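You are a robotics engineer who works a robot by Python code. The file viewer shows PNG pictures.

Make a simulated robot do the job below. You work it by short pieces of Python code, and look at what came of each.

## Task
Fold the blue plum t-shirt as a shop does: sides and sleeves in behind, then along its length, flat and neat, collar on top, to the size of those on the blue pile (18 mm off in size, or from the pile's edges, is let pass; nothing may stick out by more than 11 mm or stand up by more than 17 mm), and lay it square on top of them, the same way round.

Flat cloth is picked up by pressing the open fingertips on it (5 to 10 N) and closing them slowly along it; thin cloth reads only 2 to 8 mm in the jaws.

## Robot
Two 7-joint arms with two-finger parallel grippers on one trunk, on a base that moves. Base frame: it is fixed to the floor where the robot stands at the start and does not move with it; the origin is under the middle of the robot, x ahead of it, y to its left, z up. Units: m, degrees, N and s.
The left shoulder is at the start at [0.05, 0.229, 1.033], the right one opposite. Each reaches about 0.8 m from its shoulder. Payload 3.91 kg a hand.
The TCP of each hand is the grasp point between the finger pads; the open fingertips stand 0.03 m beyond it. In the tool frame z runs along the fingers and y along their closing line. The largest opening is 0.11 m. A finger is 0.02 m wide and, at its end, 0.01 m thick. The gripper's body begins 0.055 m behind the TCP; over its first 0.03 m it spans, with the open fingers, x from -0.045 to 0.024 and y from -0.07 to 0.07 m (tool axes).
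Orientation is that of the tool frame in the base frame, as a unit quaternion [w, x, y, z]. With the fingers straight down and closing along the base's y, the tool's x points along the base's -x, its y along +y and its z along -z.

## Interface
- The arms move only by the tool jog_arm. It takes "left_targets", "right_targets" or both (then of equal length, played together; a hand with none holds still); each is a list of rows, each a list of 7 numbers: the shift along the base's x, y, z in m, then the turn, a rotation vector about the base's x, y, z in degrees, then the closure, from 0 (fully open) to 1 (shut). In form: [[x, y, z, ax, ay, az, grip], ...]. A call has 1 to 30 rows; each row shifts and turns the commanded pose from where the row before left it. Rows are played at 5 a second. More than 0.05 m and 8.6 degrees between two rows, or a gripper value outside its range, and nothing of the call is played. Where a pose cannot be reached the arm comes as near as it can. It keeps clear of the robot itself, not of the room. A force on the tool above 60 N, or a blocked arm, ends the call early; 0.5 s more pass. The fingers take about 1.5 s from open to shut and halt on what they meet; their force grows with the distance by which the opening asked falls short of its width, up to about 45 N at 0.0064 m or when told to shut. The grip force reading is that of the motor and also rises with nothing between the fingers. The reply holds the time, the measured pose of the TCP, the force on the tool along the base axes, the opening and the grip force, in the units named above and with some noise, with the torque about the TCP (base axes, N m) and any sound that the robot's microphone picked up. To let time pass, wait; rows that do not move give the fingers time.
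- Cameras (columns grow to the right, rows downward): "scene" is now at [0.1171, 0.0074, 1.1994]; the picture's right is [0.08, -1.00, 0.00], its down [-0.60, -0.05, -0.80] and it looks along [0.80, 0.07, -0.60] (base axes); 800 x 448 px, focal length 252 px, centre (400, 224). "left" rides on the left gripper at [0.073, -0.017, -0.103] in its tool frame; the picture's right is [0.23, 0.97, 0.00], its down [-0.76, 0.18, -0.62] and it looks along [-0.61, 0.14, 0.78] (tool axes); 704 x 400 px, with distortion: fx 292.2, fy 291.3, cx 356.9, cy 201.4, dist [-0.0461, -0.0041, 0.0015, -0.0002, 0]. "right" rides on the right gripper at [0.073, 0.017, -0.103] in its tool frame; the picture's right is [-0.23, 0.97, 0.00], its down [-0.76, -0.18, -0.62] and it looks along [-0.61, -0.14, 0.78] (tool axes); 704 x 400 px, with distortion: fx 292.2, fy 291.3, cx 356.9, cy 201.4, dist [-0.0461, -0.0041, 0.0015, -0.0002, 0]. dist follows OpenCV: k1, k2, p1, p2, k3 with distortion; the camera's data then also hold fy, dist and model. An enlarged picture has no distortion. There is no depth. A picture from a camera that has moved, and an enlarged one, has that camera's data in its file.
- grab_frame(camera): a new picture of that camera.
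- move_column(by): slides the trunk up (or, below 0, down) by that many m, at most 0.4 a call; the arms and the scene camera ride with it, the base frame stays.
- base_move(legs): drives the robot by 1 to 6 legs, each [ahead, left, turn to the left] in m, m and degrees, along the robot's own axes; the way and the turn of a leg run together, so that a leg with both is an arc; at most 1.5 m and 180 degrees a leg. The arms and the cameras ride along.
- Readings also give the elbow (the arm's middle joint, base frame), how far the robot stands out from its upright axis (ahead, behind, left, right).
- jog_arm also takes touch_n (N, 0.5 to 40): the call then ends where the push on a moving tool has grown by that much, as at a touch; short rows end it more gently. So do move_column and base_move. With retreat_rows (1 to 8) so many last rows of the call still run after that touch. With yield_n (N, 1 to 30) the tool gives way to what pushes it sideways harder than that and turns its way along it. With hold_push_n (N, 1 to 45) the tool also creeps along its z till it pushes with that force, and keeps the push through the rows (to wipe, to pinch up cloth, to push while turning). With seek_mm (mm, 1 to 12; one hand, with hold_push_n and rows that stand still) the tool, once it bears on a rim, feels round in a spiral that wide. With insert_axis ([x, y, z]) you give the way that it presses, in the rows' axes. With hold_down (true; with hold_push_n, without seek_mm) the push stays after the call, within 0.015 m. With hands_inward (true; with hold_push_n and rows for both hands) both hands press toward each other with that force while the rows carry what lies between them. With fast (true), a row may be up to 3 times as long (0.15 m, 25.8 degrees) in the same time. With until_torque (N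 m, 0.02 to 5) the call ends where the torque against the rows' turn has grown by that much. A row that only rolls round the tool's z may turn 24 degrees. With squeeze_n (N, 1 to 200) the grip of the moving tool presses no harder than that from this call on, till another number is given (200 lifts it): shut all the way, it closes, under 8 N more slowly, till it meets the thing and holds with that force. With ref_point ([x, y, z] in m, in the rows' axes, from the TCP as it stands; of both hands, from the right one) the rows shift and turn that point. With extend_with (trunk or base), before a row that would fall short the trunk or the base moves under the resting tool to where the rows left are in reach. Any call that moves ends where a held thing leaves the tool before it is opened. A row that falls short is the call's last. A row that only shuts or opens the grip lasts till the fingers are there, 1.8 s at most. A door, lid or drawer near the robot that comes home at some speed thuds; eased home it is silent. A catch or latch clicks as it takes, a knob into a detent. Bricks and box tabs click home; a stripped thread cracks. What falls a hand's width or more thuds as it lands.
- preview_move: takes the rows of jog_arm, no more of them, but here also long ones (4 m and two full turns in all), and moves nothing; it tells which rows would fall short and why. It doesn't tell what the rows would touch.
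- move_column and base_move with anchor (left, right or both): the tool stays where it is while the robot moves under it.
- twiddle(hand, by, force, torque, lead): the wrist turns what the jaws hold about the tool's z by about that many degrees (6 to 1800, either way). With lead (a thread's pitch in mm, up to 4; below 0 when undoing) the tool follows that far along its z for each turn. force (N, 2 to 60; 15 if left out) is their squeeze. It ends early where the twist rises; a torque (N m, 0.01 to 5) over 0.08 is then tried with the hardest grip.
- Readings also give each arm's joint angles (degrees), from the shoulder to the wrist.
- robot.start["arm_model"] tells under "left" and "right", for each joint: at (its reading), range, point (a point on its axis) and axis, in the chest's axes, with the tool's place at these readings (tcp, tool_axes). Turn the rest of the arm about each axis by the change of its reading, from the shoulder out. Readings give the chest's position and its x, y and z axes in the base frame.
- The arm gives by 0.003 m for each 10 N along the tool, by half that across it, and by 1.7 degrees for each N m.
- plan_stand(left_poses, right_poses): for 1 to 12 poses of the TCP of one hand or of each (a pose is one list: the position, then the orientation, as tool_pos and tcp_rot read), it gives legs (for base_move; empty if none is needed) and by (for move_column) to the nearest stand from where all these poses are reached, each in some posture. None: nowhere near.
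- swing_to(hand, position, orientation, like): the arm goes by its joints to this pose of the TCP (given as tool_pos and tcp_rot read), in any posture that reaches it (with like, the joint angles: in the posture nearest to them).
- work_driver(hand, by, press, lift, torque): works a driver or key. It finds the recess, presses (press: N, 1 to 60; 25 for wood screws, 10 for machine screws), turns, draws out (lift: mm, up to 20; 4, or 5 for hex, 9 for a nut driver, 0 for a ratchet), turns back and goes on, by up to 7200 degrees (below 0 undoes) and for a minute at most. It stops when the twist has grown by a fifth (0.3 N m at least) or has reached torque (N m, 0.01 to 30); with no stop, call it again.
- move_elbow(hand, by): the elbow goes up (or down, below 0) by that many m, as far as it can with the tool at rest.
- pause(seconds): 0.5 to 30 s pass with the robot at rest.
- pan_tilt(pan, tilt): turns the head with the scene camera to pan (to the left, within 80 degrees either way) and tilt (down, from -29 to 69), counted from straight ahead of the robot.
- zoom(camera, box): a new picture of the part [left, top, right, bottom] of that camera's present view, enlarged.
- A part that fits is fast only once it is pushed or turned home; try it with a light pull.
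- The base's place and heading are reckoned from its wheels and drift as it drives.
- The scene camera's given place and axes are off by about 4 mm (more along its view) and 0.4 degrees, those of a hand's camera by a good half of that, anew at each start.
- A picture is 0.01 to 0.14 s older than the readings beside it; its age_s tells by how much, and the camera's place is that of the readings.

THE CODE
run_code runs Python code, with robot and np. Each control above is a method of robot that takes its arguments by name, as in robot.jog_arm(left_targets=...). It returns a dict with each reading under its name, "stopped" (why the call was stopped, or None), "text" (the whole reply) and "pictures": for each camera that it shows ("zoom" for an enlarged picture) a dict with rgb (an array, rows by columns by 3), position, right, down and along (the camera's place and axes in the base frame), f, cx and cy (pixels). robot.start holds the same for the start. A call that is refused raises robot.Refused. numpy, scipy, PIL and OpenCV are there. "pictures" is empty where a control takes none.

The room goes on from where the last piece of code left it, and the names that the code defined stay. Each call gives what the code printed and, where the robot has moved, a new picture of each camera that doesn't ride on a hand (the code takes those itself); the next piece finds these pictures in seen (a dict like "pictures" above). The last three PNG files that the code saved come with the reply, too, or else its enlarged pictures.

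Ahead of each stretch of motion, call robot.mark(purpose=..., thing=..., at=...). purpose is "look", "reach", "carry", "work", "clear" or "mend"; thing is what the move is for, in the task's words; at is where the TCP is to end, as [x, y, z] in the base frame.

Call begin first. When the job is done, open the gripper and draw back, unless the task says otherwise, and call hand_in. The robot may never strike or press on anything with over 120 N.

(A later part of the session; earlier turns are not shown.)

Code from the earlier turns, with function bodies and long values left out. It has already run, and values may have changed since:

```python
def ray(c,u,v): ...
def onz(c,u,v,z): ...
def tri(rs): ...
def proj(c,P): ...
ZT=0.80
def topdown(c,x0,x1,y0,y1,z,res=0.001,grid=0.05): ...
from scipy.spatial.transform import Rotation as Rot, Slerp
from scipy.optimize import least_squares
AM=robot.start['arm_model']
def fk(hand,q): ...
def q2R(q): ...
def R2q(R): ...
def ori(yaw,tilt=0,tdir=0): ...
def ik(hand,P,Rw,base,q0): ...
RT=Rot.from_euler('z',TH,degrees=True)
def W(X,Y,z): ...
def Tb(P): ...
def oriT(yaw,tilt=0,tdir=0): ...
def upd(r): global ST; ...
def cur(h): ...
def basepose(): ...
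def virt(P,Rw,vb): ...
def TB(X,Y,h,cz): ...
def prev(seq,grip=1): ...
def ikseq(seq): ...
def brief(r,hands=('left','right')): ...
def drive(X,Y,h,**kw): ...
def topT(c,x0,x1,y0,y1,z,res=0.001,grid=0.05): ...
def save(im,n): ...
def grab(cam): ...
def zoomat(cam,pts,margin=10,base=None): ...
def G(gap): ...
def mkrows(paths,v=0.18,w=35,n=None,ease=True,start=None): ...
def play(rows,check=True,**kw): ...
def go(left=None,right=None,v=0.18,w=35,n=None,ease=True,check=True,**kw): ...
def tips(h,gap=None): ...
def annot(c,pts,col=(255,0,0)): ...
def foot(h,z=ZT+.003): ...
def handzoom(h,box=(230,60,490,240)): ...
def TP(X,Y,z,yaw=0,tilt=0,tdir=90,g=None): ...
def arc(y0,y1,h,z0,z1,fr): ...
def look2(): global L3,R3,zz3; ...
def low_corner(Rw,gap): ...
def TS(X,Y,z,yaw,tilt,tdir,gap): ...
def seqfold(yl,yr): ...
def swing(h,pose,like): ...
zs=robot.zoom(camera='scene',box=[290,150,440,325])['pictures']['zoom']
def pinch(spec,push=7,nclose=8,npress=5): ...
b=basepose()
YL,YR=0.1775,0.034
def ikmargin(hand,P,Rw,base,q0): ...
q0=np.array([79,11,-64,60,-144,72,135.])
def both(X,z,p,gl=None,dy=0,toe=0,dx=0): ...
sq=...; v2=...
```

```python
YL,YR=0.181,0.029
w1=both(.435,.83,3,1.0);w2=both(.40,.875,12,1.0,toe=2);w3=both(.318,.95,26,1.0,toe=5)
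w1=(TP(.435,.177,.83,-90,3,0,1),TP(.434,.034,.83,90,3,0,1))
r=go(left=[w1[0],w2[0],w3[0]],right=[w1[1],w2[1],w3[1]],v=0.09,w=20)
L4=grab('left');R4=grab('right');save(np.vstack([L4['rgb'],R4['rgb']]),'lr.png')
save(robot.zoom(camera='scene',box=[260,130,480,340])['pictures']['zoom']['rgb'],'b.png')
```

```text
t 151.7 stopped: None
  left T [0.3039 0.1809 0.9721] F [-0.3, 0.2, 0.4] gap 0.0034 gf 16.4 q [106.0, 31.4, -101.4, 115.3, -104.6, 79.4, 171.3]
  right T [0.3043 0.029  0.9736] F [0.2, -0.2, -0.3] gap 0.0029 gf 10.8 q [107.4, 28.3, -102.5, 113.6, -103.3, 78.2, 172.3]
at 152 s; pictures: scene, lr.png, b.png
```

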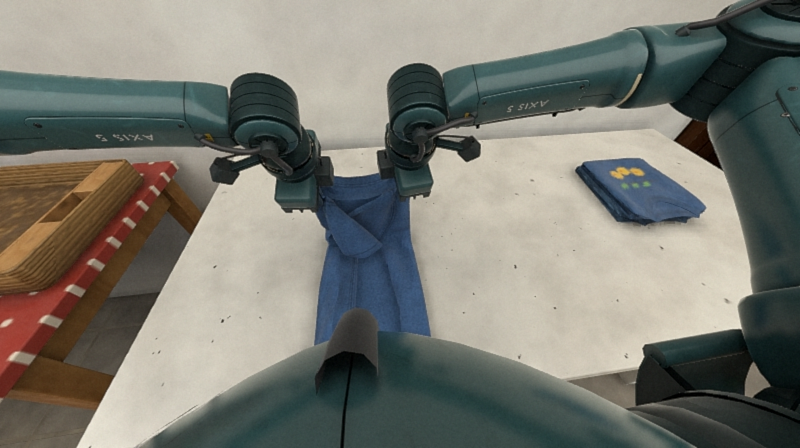

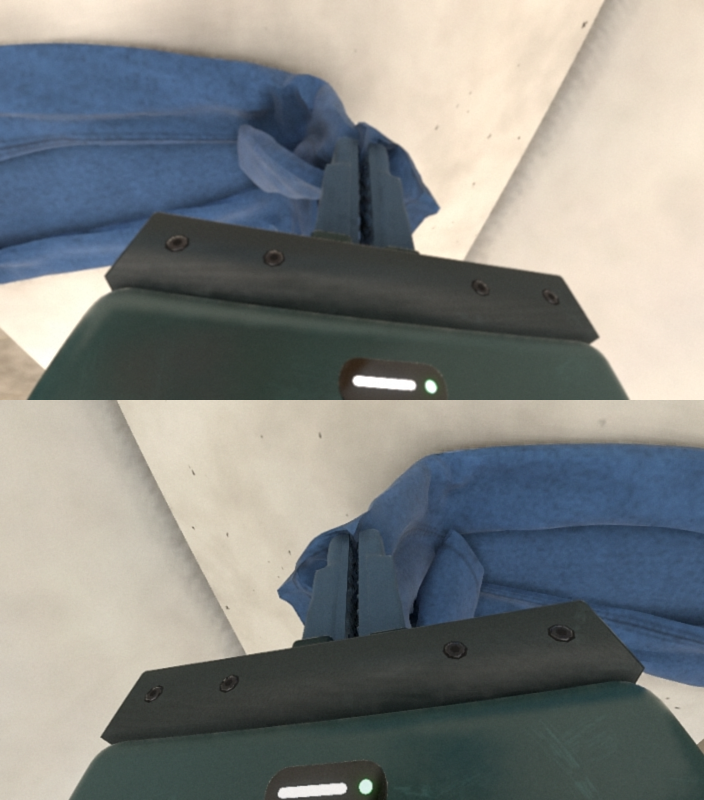

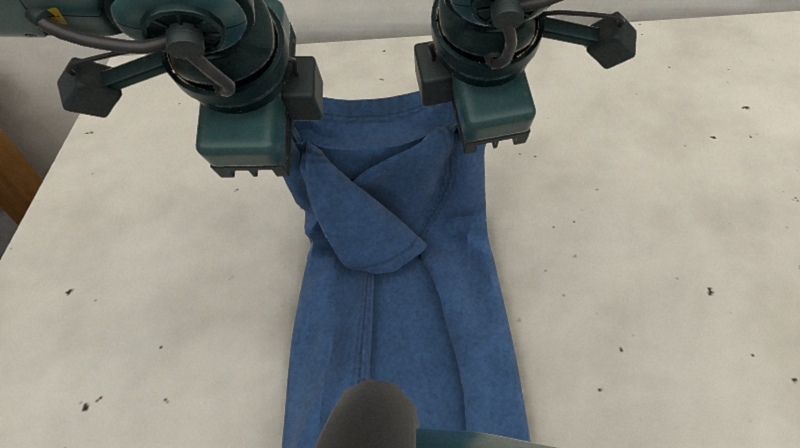

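```python
ZP2=robot.zoom(camera='scene',box=[568,150,712,232])['pictures']['zoom'];save(ZP2['rgb'],'a.png')
save(topT(ZP2,0.22,0.56,-0.78,-0.44,0.838,0.0004,0.02),'top.png')
save(np.vstack([handzoom('left',(200,50,470,220))['rgb'],handzoom('right',(260,30,530,230))['rgb']]),'b.png')
```

```text
at 152 s; pictures: a.png, top.png, b.png
```

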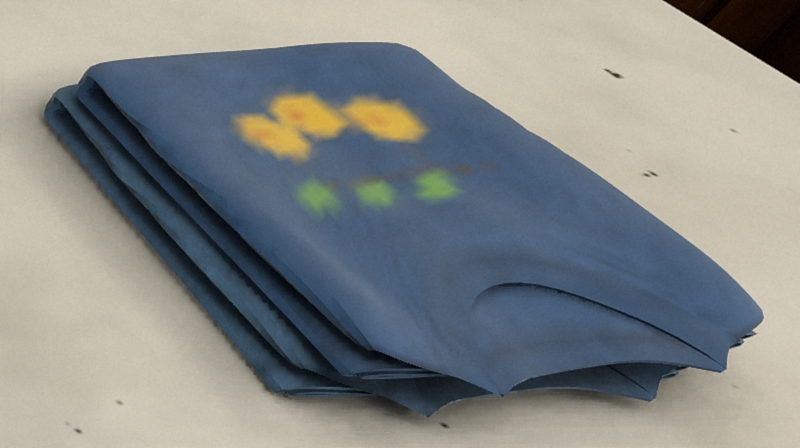

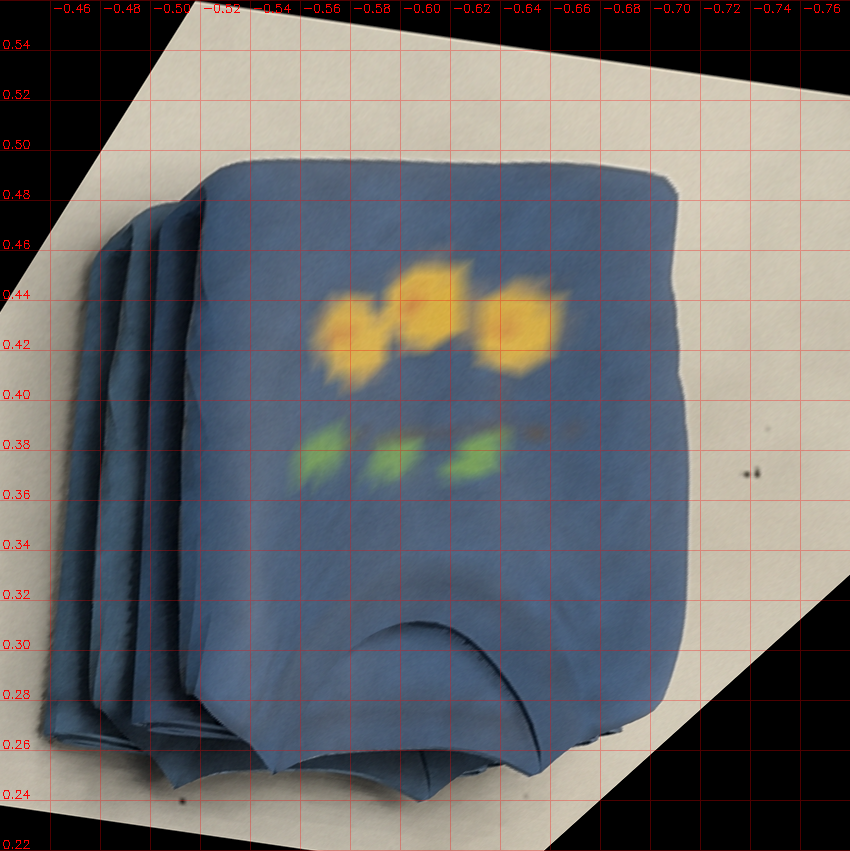

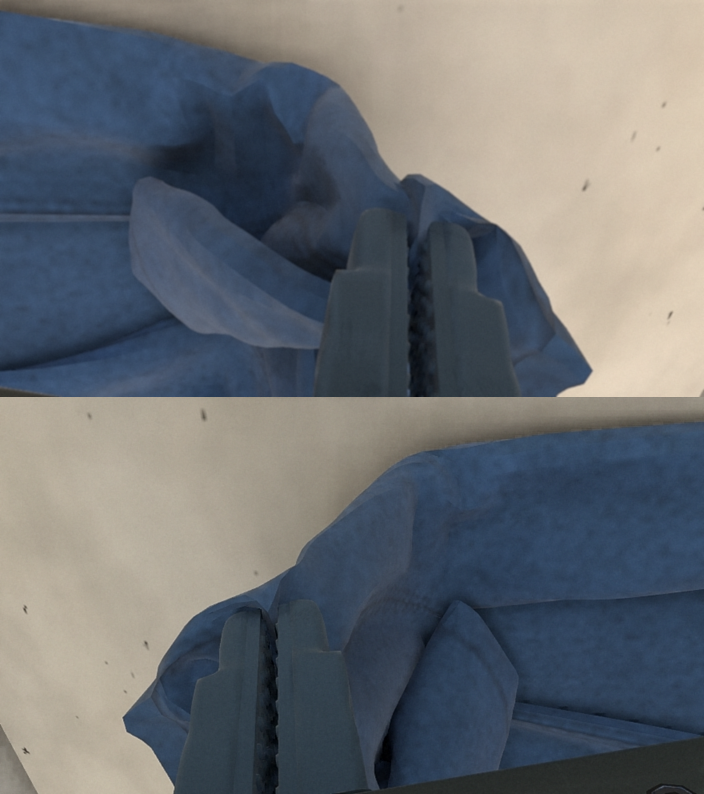

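```python
r=drive(-0.39,0.10,0,anchor='both');brief(r)
ws=[both(.258,.972,28,1.0,toe=4),both(.185,.935,28,1.0,toe=4),both(.125,.885,26,1.0,toe=4)]
r=go(left=[w[0] for w in ws],right=[w[1] for w in ws],v=0.09,w=20)
def look3(box=(290,150,470,330)):
  global L4,R4,zs
  L4=grab('left');R4=grab('right');save(np.vstack([L4['rgb'],R4['rgb']]),'lr.png')
  zs=robot.zoom(camera='scene',box=list(box))['pictures']['zoom'];save(zs['rgb'],'b.png')
look3()
```

```text
base T [-0.3895  0.1013] -0.08999999999999986 chest z 1.1113 stopped None
t 157.4 stopped: None
  left T [0.3054 0.1826 0.9719] F [-0.5, 0.1, 0.4] gap 0.0034 gf 16.7 q [96.0, 5.7, -97.3, 42.6, -97.0, 69.8, 124.3]
  right T [0.3054 0.0304 0.9732] F [0.3, 0.1, -0.3] gap 0.0029 gf 10.8 q [96.4, 5.6, -97.9, 43.2, -96.7, 69.3, 125.1]
t 161.4 stopped: None
  left T [0.1115 0.1811 0.9122] F [-0.3, 0.0, 0.4] gap 0.0034 gf 15.9 q [97.7, 28.2, -104.3, 106.3, -112.8, 73.3, 169.2]
  right T [0.1118 0.029  0.912 ] F [0.3, 0.0, 0.0] gap 0.0029 gf 10.5 q [98.2, 27.8, -104.9, 106.2, -112.5, 73.0, 170.0]
at 162 s; pictures: scene, lr.png, b.png
```

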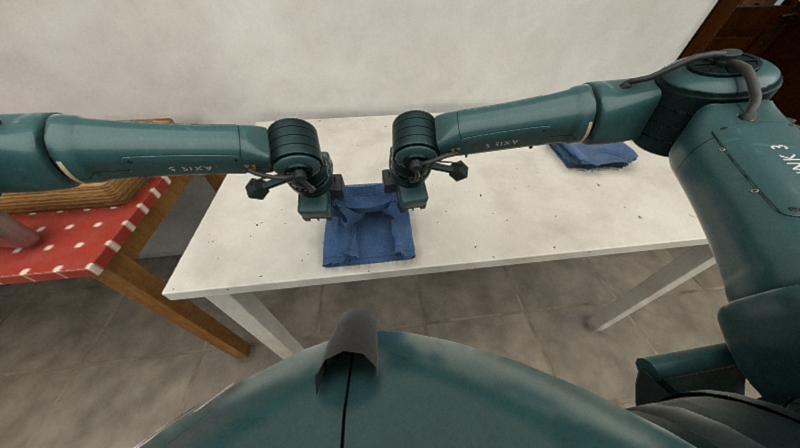

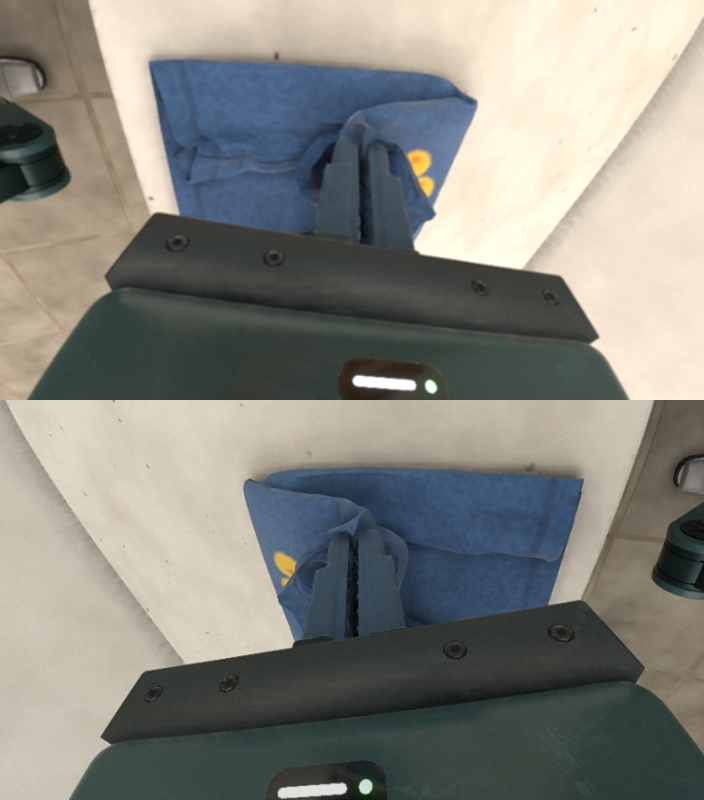

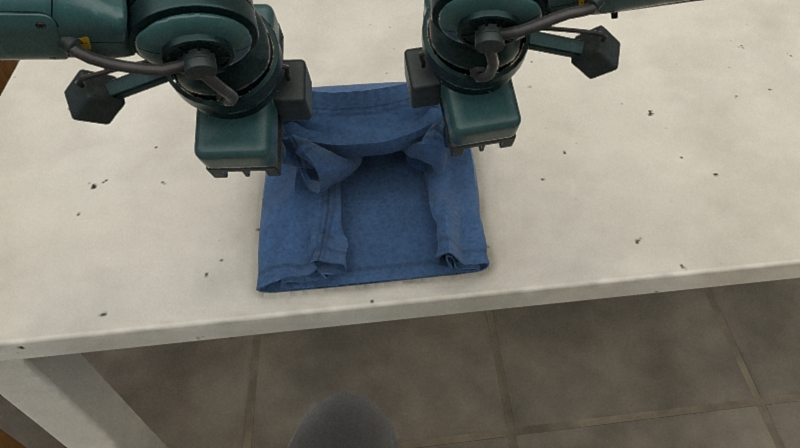

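```python
save(robot.zoom(camera='scene',box=[315,175,425,245])['pictures']['zoom']['rgb'],'a.png')
save(np.hstack([topT(L4,0.0,0.32,-0.02,0.24,ZT+.012,0.0006,0.02),topT(R4,0.0,0.32,-0.02,0.24,ZT+.012,0.0006,0.02)]),'top.png')
save(np.vstack([handzoom('left',(260,60,500,240))['rgb'],handzoom('right',(220,50,460,230))['rgb']]),'b.png')
```

```text
at 162 s; pictures: a.png, top.png, b.png
```

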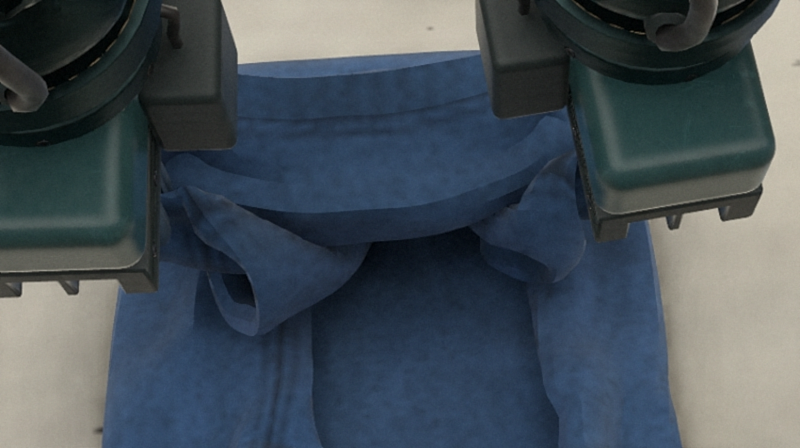

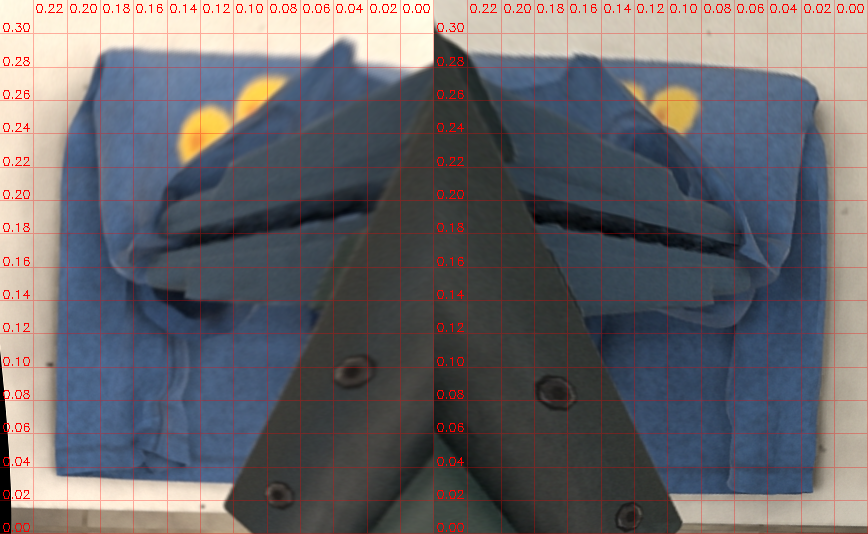

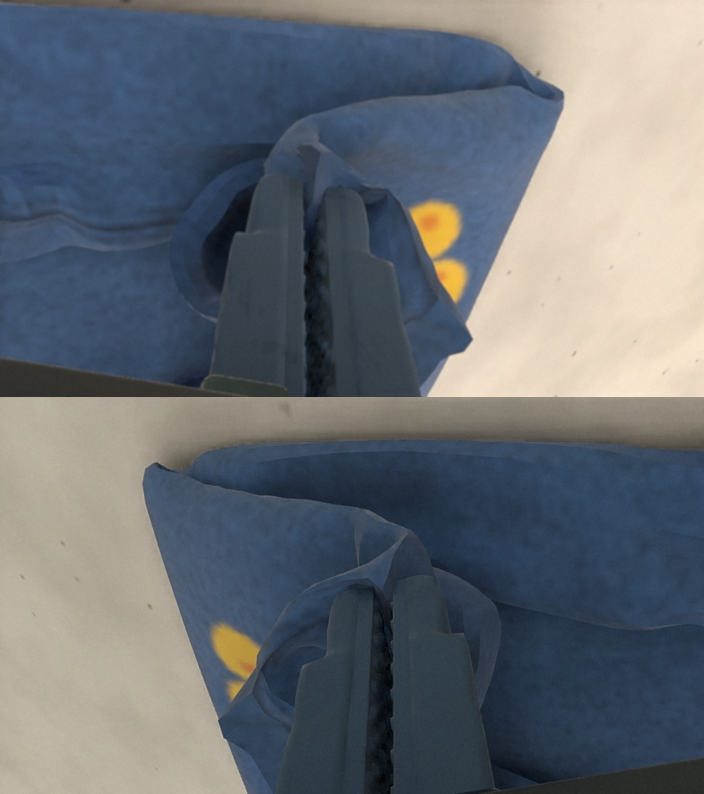

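```python
robot.mark(purpose='mend',thing='blue plum t-shirt: lay the collar half back, as the sleeves dropped',at=[float(v) for v in W(.445,.03,.84)])
ws=[both(.185,.94,28,1.0,toe=4),both(.258,.975,28,1.0,toe=4),both(.325,.955,26,1.0,toe=5)]
r=go(left=[w[0] for w in ws],right=[w[1] for w in ws],v=0.11,w=20)
r=drive(-0.16,0.10,0,anchor='both');brief(r)
ws=[both(.385,.905,15,1.0,toe=3),both(.425,.855,6,1.0,toe=1)]
r=go(left=[w[0] for w in ws],right=[w[1] for w in ws],v=0.09,w=20)
look3((290,150,450,300))
```

```text
t 165.0 stopped: None
  left T [0.3115 0.1811 0.9819] F [-0.7, 0.1, 0.6] gap 0.0034 gf 16.6 q [96.3, 4.2, -96.1, 39.2, -96.8, 69.9, 122.2]
  right T [0.3114 0.0297 0.982 ] F [0.1, 0.0, -0.1] gap 0.0029 gf 10.8 q [96.5, 4.2, -96.6, 39.6, -96.9, 69.9, 123.2]
base T [-0.1585  0.1027] 0.6100000000000003 chest z 1.1119 stopped None
t 170.2 stopped: None
  left T [0.3124 0.1823 0.9815] F [-0.5, 0.3, 0.6] gap 0.0034 gf 16.9 q [105.6, 30.2, -99.8, 112.5, -104.3, 79.6, 169.2]
  right T [0.3122 0.0309 0.9818] F [0.1, 0.0, -0.2] gap 0.0029 gf 10.9 q [106.2, 29.7, -100.3, 112.2, -103.5, 79.7, 169.8]
t 173.0 stopped: None
  left T [0.4211 0.1812 0.8846] F [-0.4, 0.6, 0.4] gap 0.0034 gf 16.8 q [90.9, 15.1, -99.3, 65.9, -90.3, 78.1, 139.7]
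  right T [0.4211 0.0288 0.8844] F [-0.1, 0.2, 0.0] gap 0.0029 gf 11.7 q [91.2, 15.7, -99.9, 66.5, -89.9, 77.8, 140.7]
at 173 s; pictures: scene, lr.png, b.png
```

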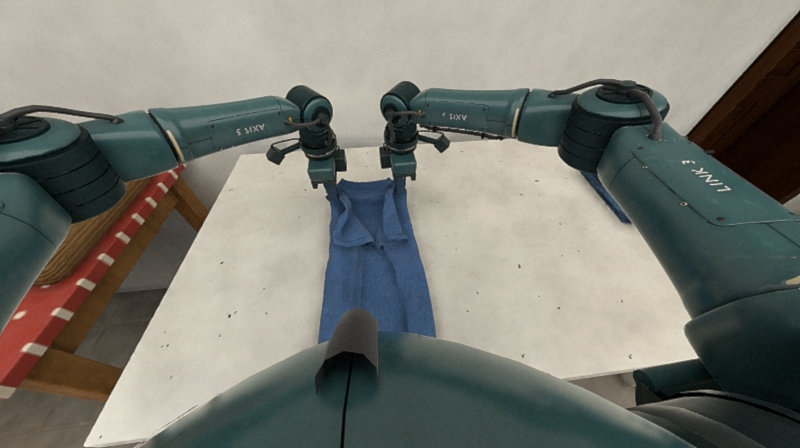

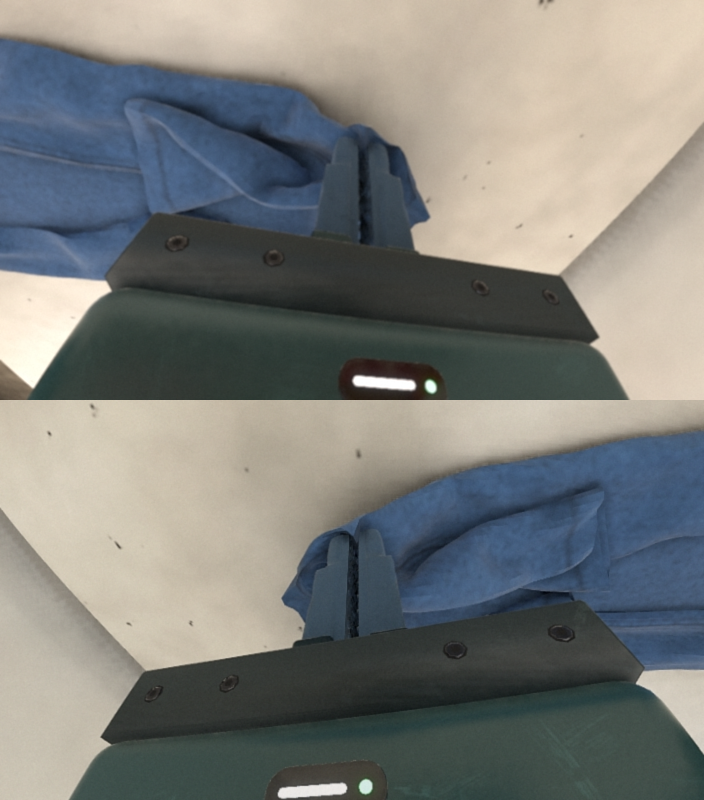

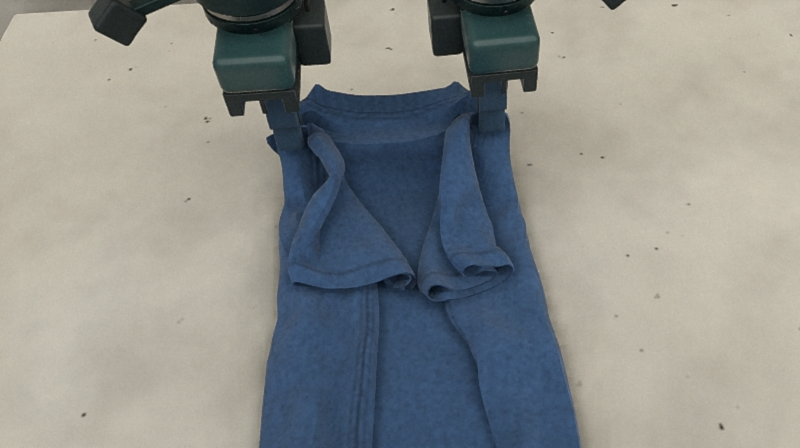

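```python
r=go(left=[TP(.443,.180,.826,-90,0,0,1),TP(.446,.180,.806,-90,0,0,1)],right=[TP(.441,.031,.826,90,0,0,1),TP(.444,.031,.806,90,0,0,1)],v=0.04,w=15,ease=False,touch_n=2.5)
pl,Rl=cur('left');pr,Rr=cur('right')
d=lambda x,y,z:RT.apply([x,y,z])
r=go(left=[(pl+d(0.001,0,0),Rl,G(0.008)),(pl+d(0.017,0,0),Rl,G(0.040)),(pl+d(0.017,0,0.02),Rl,G(0.042)),(pl+d(-0.03,0.03,0.09),Rl,G(0.036))],
     right=[(pr+d(0.001,0,0),Rr,G(0.008)),(pr+d(0.017,0,0),Rr,G(0.040)),(pr+d(0.017,0,0.02),Rr,G(0.042)),(pr+d(-0.03,-0.03,0.09),Rr,G(0.036))],v=0.045)
look3((310,170,440,290))
save(topT(zs,0.16,0.56,-0.04,0.28,ZT+.012,0.0005,0.02),'top.png')
```

```text
t 176.3 stopped: stopped in row 8 (right hand): the force on the tool changed by as much as was asked; the commanded pose now lies on the row's line, as far along as the tool got
  left T [0.4459 0.1805 0.8387] F [-0.5, 0.4, 1.2] gap 0.0034 gf 16.8 q [84.8, 5.2, -98.9, 42.9, -86.9, 79.9, 127.6]
  right T [0.4442 0.0311 0.8397] F [0.0, -0.1, 2.0] gap 0.0029 gf 11.2 q [85.1, 6.6, -99.3, 45.1, -86.3, 79.4, 128.6]
t 180.6 stopped: None
  left T [0.4166 0.2099 0.9285] F [-0.3, 0.4, 0.1] gap 0.0351 gf 0.0 q [94.0, 17.2, -96.2, 62.9, -84.2, 87.5, 135.1]
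  right T [0.4142 0.0008 0.9296] F [0.2, 0.1, 0.5] gap 0.0354 gf 0.0 q [94.6, 18.3, -96.9, 64.8, -84.0, 87.0, 136.1]
at 181 s; pictures: scene, lr.png, b.png, top.png
```

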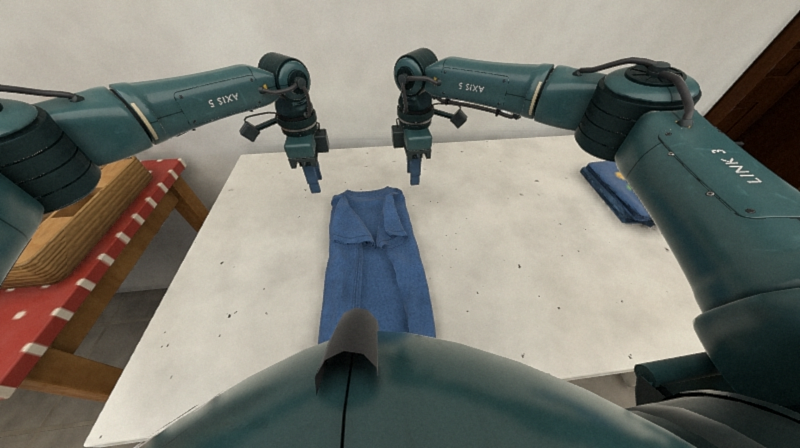

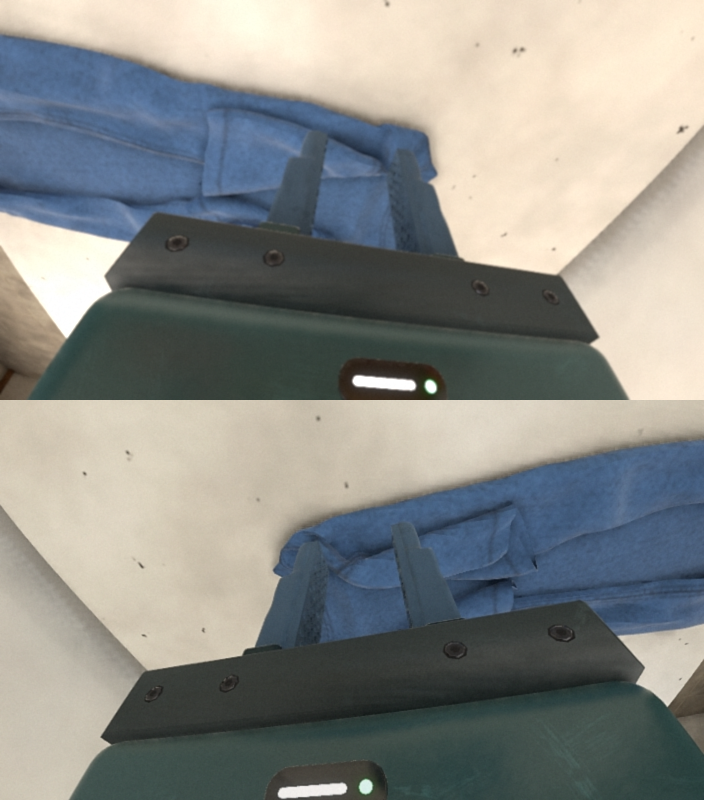

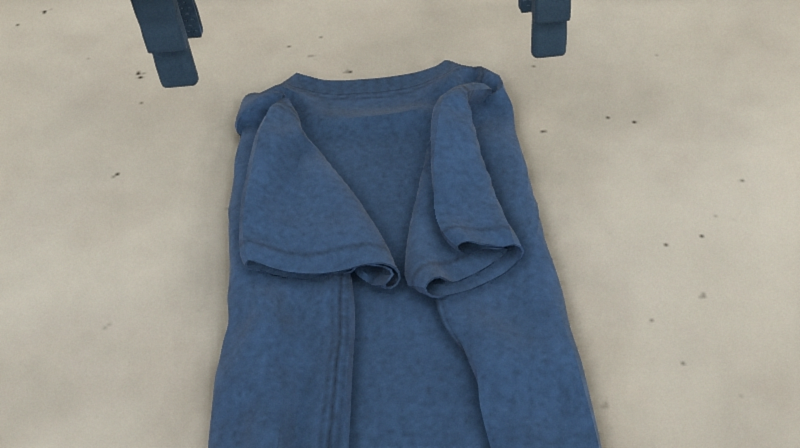

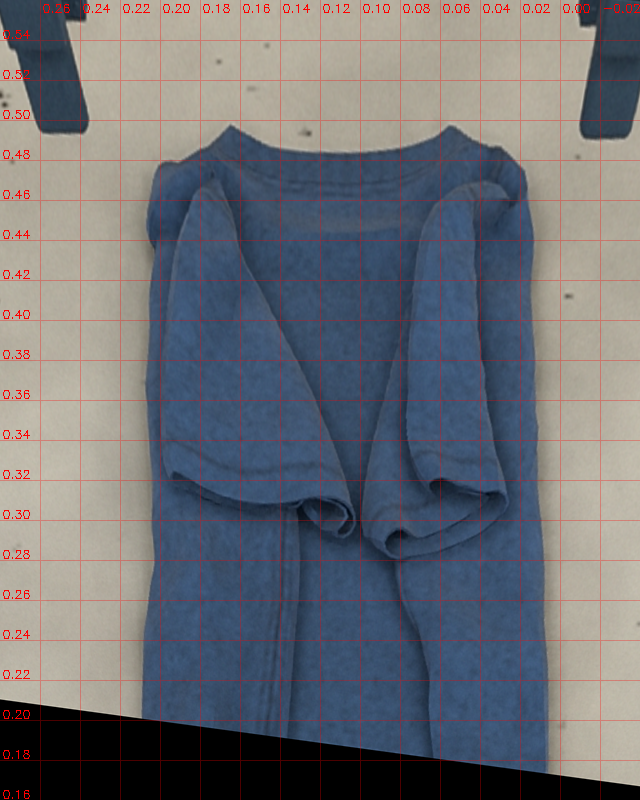

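```python
robot.mark(purpose='mend',thing='blue plum t-shirt: lay the doubled right sleeve flat',at=[float(v) for v in W(.33,.055,.85)])
gg=G(0.028)
r=go(left=[TP(.36,.27,.915,-90),TP(.30,.32,.93,-90)],right=[TP(.37,.02,.89,158,0,0,gg),TP(.325,.056,.85,222,0,0,gg)],v=0.12,w=40)
R4=grab('right');save(annot(R4,tips('right')+foot('right',.822)),'lr.png')
zr=handzoom('right',(240,50,480,200));save(zr['rgb'],'a.png')
zs=robot.zoom(camera='scene',box=[350,195,430,260])['pictures']['zoom'];save(zs['rgb'],'b.png')
```

```text
t 185.1 stopped: None
  left T [0.2991 0.3198 0.96  ] F [0.0, 0.4, 0.3] gap 0.0351 gf 0.1 q [99.2, 48.1, -95.1, 103.1, -83.8, 90.5, 144.5]
  right T [0.3245 0.056  0.88  ] F [0.3, -0.3, 0.1] gap 0.0294 gf 0.1 q [89.2, 19.9, -96.5, 86.9, -90.6, 83.4, 25.6]
at 185 s; pictures: scene, lr.png, a.png, b.png
```

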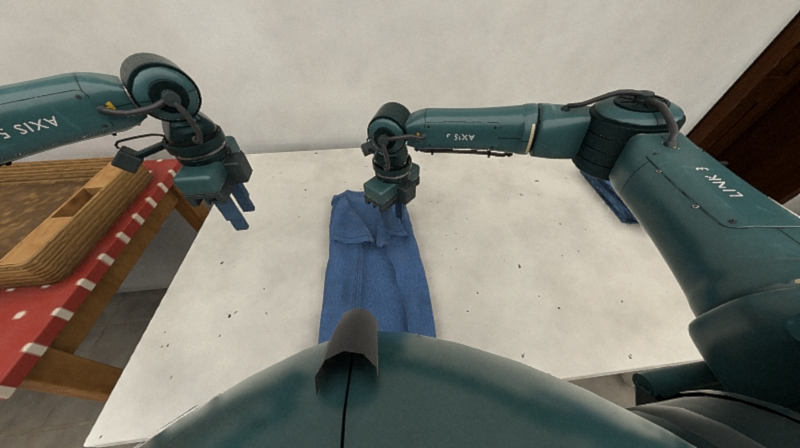

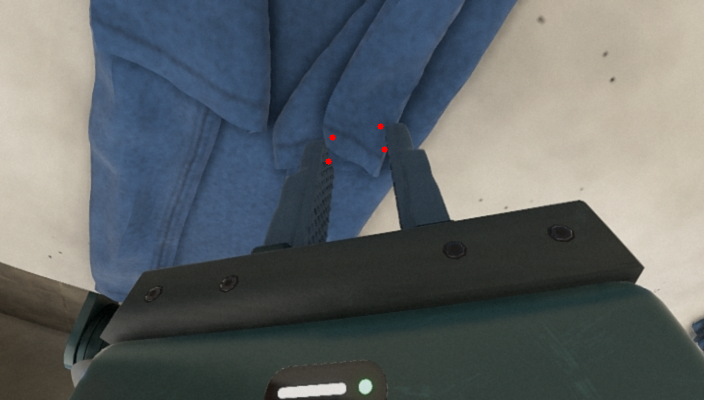

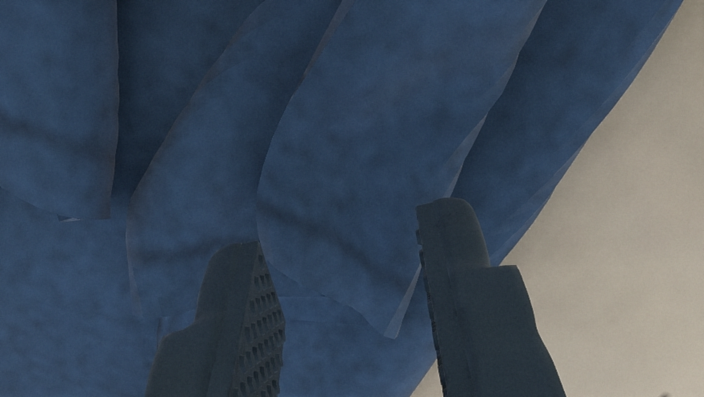

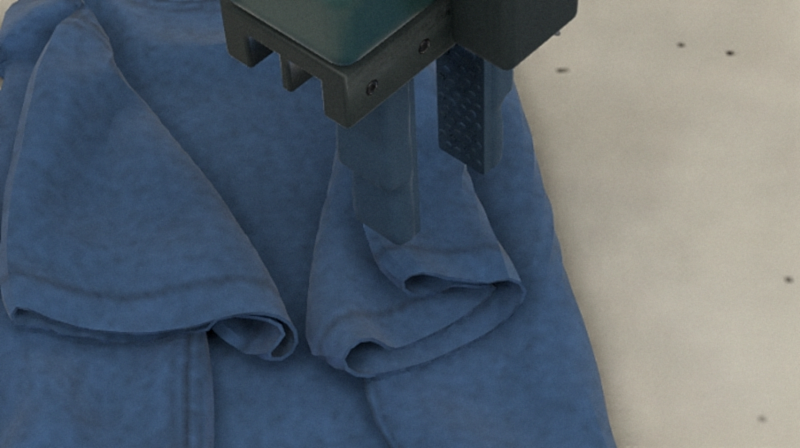

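```python
for n,(a_,b_) in dict(fold2=((523,293),(395,337)),Lloop=((290,345),(110,217)),fold1=((335,368),(135,303))).items():
    p,e=tri([ray(zs,*a_),ray(zr,*b_)]);print(n,Tb(p),np.round(e,4))
print('tip',Tb(onz(zs,405,283,.828)),Tb(onz(zr,262,255,.828)))
r=go(right=[TP(.322,.055,.832,222,0,0,gg),TP(.322,.055,.806,222,0,0,gg)],v=0.03,ease=False,touch_n=1.2)
save(handzoom('right',(260,70,460,200))['rgb'],'a.png')
zs=robot.zoom(camera='scene',box=[350,195,430,260])['pictures']['zoom'];save(zs['rgb'],'b.png')
```

```text
fold2 [0.3018 0.0274 0.8198] [0.0002 0.0002]
Lloop [0.2954 0.1037 0.8136] [0.0009 0.0009]
fold1 [0.2796 0.0904 0.8199] [0.0006 0.0006]
tip [0.3044 0.0658 0.828 ] [0.311  0.0686 0.828 ]
t 187.5 stopped: stopped in row 8 (right hand): the force on the tool changed by as much as was asked; the commanded pose now lies on the row's line, as far along as the tool got
  left T [0.2991 0.3198 0.9598] F [0.0, 0.6, 0.4] gap 0.0351 gf 0.1 q [99.2, 48.1, -95.1, 103.0, -83.8, 90.5, 144.5]
  right T [0.3227 0.0552 0.8436] F [0.3, -0.2, 1.2] gap 0.0274 gf 0.1 q [85.7, 19.9, -98.2, 86.4, -93.6, 79.9, 25.4]
at 187 s; pictures: scene, a.png, b.png
```

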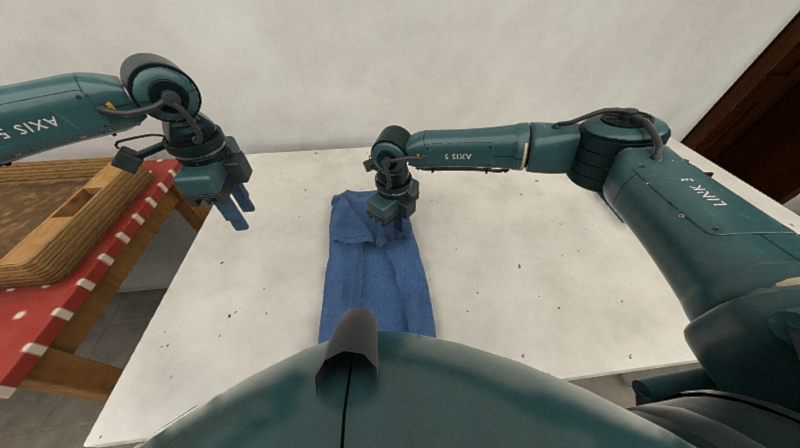

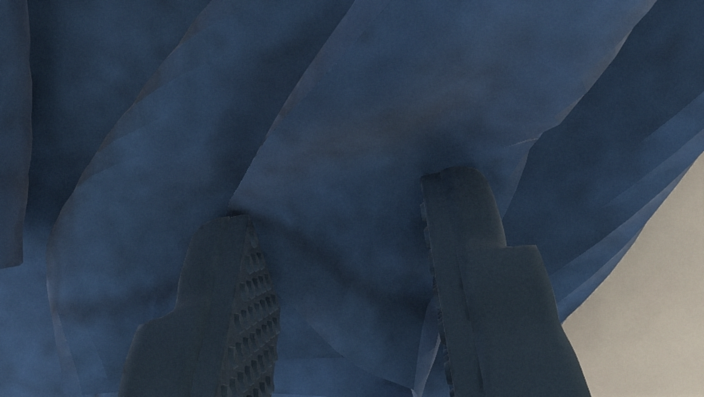

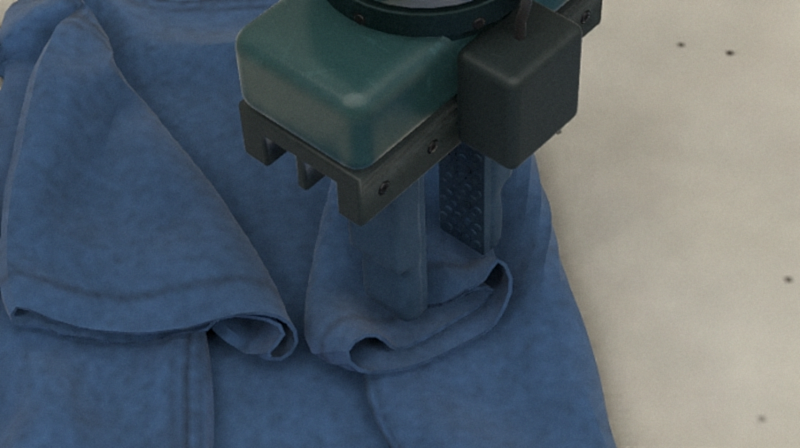

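```python
r=pinch({'right':[0.005,-0.006,0]},push=3,nclose=6,npress=2)
r=go(right=[TP(.331,.053,.84,218,0,0,1),TP(.342,.075,.865,205,8,90,1)],v=0.06)
save(handzoom('right',(200,20,500,220))['rgb'],'a.png')
zs=robot.zoom(camera='scene',box=[330,180,440,265])['pictures']['zoom'];save(zs['rgb'],'b.png')
```

```text
t 189.8 stopped: None
  left T [0.2991 0.3198 0.96  ] F [-0.3, 0.3, 0.4] gap 0.0351 gf 0.0 q [99.2, 48.1, -95.1, 103.0, -83.8, 90.5, 144.5]
  right T [0.3265 0.0498 0.8426] F [-0.6, 0.5, 2.7] gap 0.0034 gf 12.7 q [85.5, 20.5, -98.2, 85.9, -93.6, 79.6, 24.3]
t 191.5 stopped: None
  left T [0.2993 0.3198 0.9599] F [-0.1, 0.3, 0.2] gap 0.0351 gf 0.0 q [99.2, 48.1, -95.1, 103.0, -83.8, 90.5, 144.5]
  right T [0.3432 0.0707 0.8937] F [0.1, -0.3, 0.1] gap 0.0034 gf 12.7 q [87.7, 20.4, -92.2, 83.1, -88.0, 80.0, 37.7]
at 192 s; pictures: scene, a.png, b.png
```

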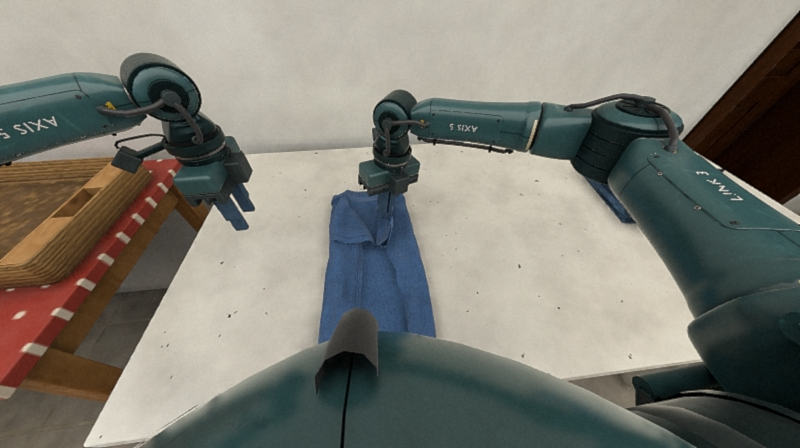

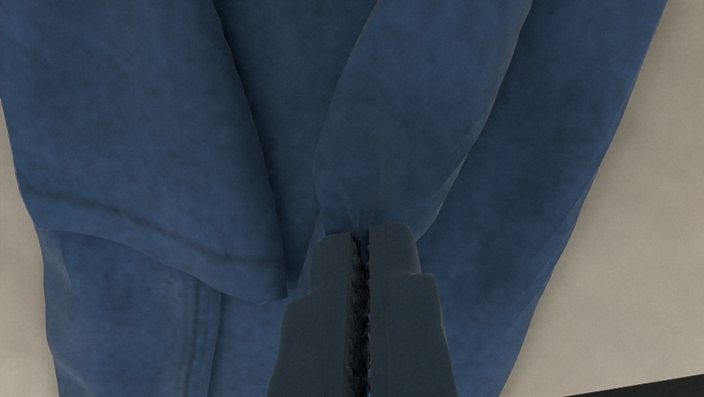

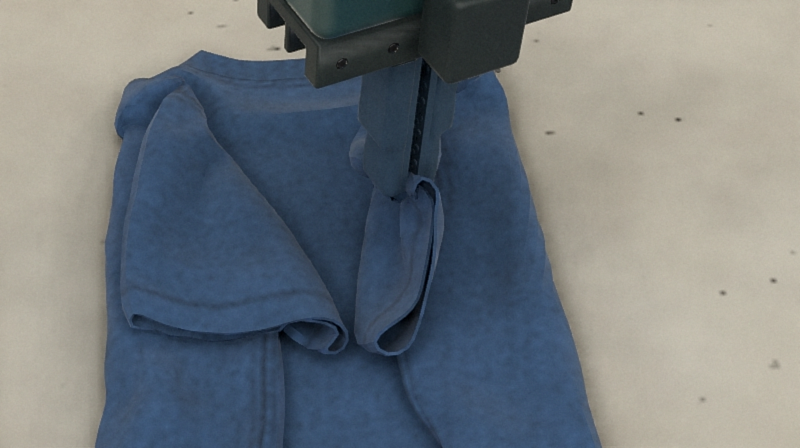

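```python
r=go(right=[TP(.358,.10,.868,188,18,90,1),TP(.372,.138,.846,175,32,85,1)],v=0.06,w=25)
save(robot.zoom(camera='scene',box=[330,170,440,265])['pictures']['zoom']['rgb'],'c.png')
r=go(right=[TP(.372,.139,.853,175,32,85,G(0.035)),TP(.365,.11,.90,175,25,85,G(0.035)),TP(.30,-.06,.93,170,0,0,G(0.02))],v=0.09,w=30)
R4=grab('right');save(R4['rgb'],'a.png')
zs=robot.zoom(camera='scene',box=[315,175,440,265])['pictures']['zoom'];save(zs['rgb'],'b.png')
```

```text
t 193.9 stopped: None
  left T [0.2993 0.3198 0.9599] F [-0.1, 0.5, 0.2] gap 0.0351 gf 0.0 q [99.2, 48.1, -95.1, 103.0, -83.8, 90.5, 144.5]
  right T [0.371  0.1215 0.8709] F [0.0, -0.5, 0.1] gap 0.0032 gf 11.4 q [76.8, 21.5, -84.6, 78.1, -84.7, 60.3, 56.4]
t 198.0 stopped: None
  left T [0.2993 0.3198 0.9598] F [-0.4, 0.5, 0.2] gap 0.0351 gf 0.1 q [99.1, 48.1, -95.1, 103.1, -83.8, 90.4, 144.5]
  right T [ 0.2993 -0.0599  0.9598] F [0.3, -0.2, 0.1] gap 0.0203 gf 0.1 q [96.5, 41.5, -91.7, 102.7, -84.8, 91.3, 71.4]
at 198 s; pictures: scene, c.png, a.png, b.png
```

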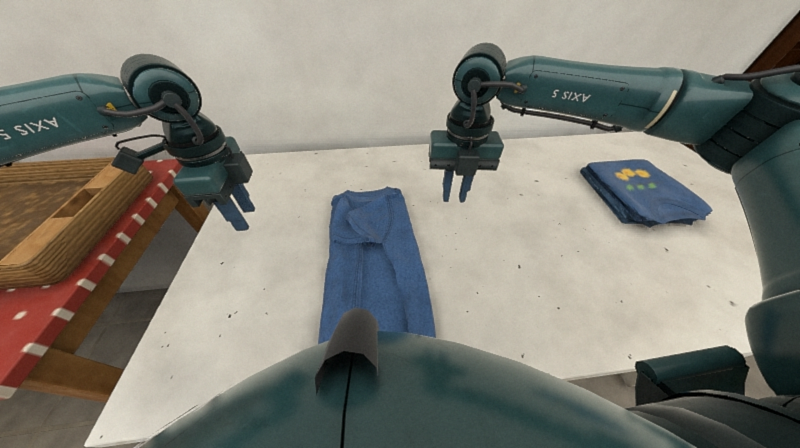

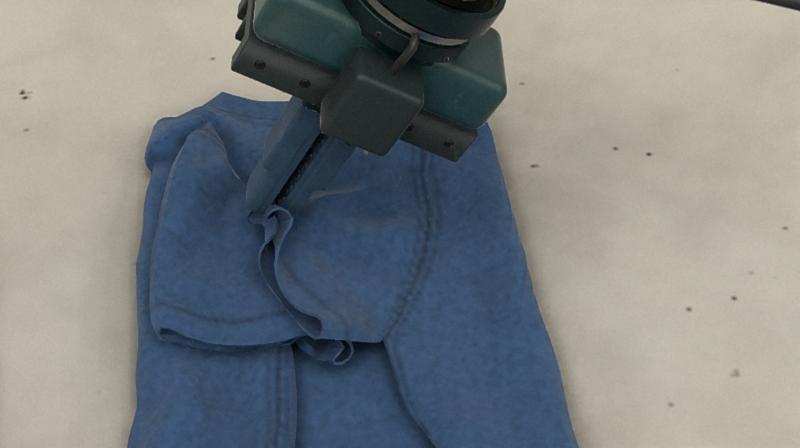

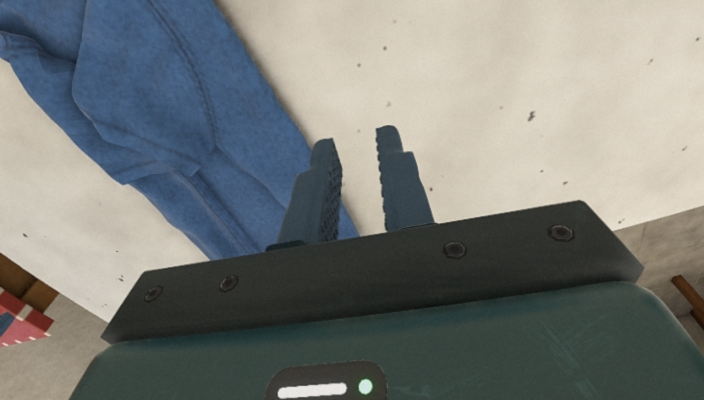

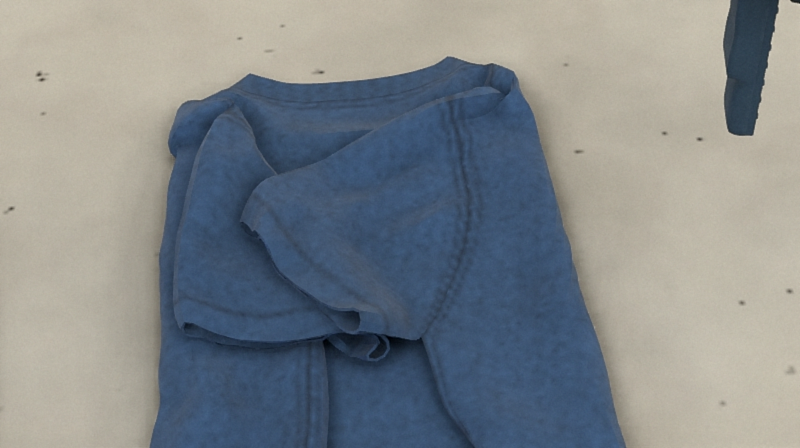

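```python
YL,YR=0.19,0.03
for cz in (1.03,1.11):
  vb=TB(-0.56,0.10,0,cz);vf=TB(-0.16,0.10,0,cz);vm=TB(-0.40,0.10,0,cz)
  for h in ('left','right'):
    q=np.array([70,20,-70,90,30,-80,-20.]);print(cz,h)
    for v_,X,z,p in ((vb,.075,.81,40),(vb,.02,.81,45),(vb,-.05,.805,78),(vb,-.007,.805,78),(vb,.06,.90,65),(vb,.15,.98,55),(vf,.30,.93,25),(vf,.39,.835,0),(vf,.44,.835,0)):
        P=both(X,z,p)[0 if h=='left' else 1];q,m,e=ikmargin(h,P[0],P[1],v_,q);print('  ',X,z,p,np.round(q).astype(int),'m%.0f e%.0f'%(m,e))
```

```text
1.03 left
   0.075 0.81 40 [ 70  24 -71  88  37 -79 -30] m36 e0
   0.02 0.81 45 [ 67  30 -74 105  29 -83 -20] m32 e0
   -0.05 0.805 78 [ 48  34 -84 121 -26 -85  -3] m23 e0
   -0.007 0.805 78 [  73   31 -107  114  -13  -85   16] m30 e0
   0.06 0.9 65 [ 89  31 -96 106  22 -74  -1] m38 e0
   0.15 0.98 55 [100  21 -91  76  51 -65 -26] m44 e0
   0.3 0.93 25 [ 126   31 -111  115   92  -72   -7] m29 e0
   0.39 0.835 0 [ 100   19 -102   71  102  -85  -39] m30 e0
   0.44 0.835 0 [ 100   10 -106   51  106  -85  -51] m30 e0
1.03 right
   0.075 0.81 40 [ 70  21 -72  86  36 -79 -29] m36 e0
   0.02 0.81 45 [ 66  26 -73 103  28 -85 -20] m30 e0
   -0.05 0.805 78 [ 44  30 -80 119 -29 -85  -7] m25 e0
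   -0.007 0.805 78 [ 60  30 -92 112 -19 -84   4] m31 e0
   0.06 0.9 65 [ 65  24 -67 105   9 -82 -22] m33 e0
   0.15 0.98 55 [ 81  14 -61  74  30 -78 -40] m37 e0
   0.3 0.93 25 [112  30 -95 113  85 -85  -6] m30 e0
   0.39 0.835 0 [ 100   16 -102   69  102  -85  -38] m30 e0
   0.44 0.835 0 [  99    7 -106   48  107  -85  -50] m30 e0
1.11 left
   0.075 0.81 40 [ 63  23 -75  83  30 -70 -27] m45 e0
   0.02 0.81 45 [ 60  29 -79 100  21 -75 -16] m40 e0
   -0.05 0.805 78 [ 44  32 -91 110 -35 -80   8] m34 e0
   -0.007 0.805 78 [ 47  31 -89 103 -32 -74   8] m41 e0
   0.06 0.9 65 [ 63  30 -78 103   4 -73 -12] m41 e0
   0.15 0.98 55 [ 78  20 -72  78  30 -69 -31] m43 e0
   0.3 0.93 25 [ 118   29 -117  118   80  -66    1] m26 e0
   0.39 0.835 0 [  99   16 -116   70  107  -71  -40] m31 e0
   0.44 0.835 0 [  95    8 -114   50  109  -75  -52] m31 e0
1.11 right
   0.075 0.81 40 [ 64  20 -76  81  30 -71 -26] m43 e0
   0.02 0.81 45 [ 60  25 -79  98  20 -76 -15] m39 e0
   -0.05 0.805 78 [ 46  29 -93 108 -34 -83   8] m32 e0
   -0.007 0.805 78 [ 49  27 -91 101 -30 -77   9] m38 e0
   0.06 0.9 65 [ 64  26 -80 101   4 -75 -10] m40 e0
   0.15 0.98 55 [ 79  17 -73  76  30 -69 -30] m40 e0
   0.3 0.93 25 [ 119   25 -117  116   81  -66    3] m28 e0
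   0.39 0.835 0 [  98   13 -116   68  107  -71  -39] m31 e0
   0.44 0.835 0 [ 86   7 -95  47  91 -83 -50] m30 e0
at 198 s; pictures: none, as the robot has not moved
```

```python
robot.mark(purpose='reach',thing='blue plum t-shirt: hem corners',at=[float(v) for v in W(.055,.03,.835)])
r=drive(-0.55,0.10,0)
for h,i in (('left',0),('right',1)):
    P=both(.07,.885,38)[i];q,m,e=ikmargin(h,P[0],P[1],basepose(),np.array([66,23,-75,85,32,-72,-27.]));print(q,m,e)
    swing(h,P,q)
look3((290,150,450,260))
```

```text
base T [-0.5418  0.107 ] -0.9899999999999998 chest z 1.1129 stopped None
[ 69.4665  25.7633 -72.2244  92.7553  37.8904 -81.529  -26.4963] 33.470975884386334 2.8134423272057813e-07
t 205.4 stopped: None
  left T [0.0509 0.19   0.9086] F [-0.9, 0.5, 0.7] gap 0.0351 gf 0.2 q [68.3, 25.9, -71.0, 93.5, 36.9, -82.2, -26.9]
[ 70.0176  21.8863 -72.8997  89.7976  37.6159 -80.8863 -27.2455] 34.11370162606157 8.335180055516083e-08
t 210.2 stopped: None
  right T [0.0506 0.0301 0.9084] F [0.0, -0.2, 0.0] gap 0.0203 gf 0.0 q [69.3, 21.5, -71.8, 90.3, 36.9, -82.0, -27.7]
at 210 s; pictures: scene, lr.png, b.png
```

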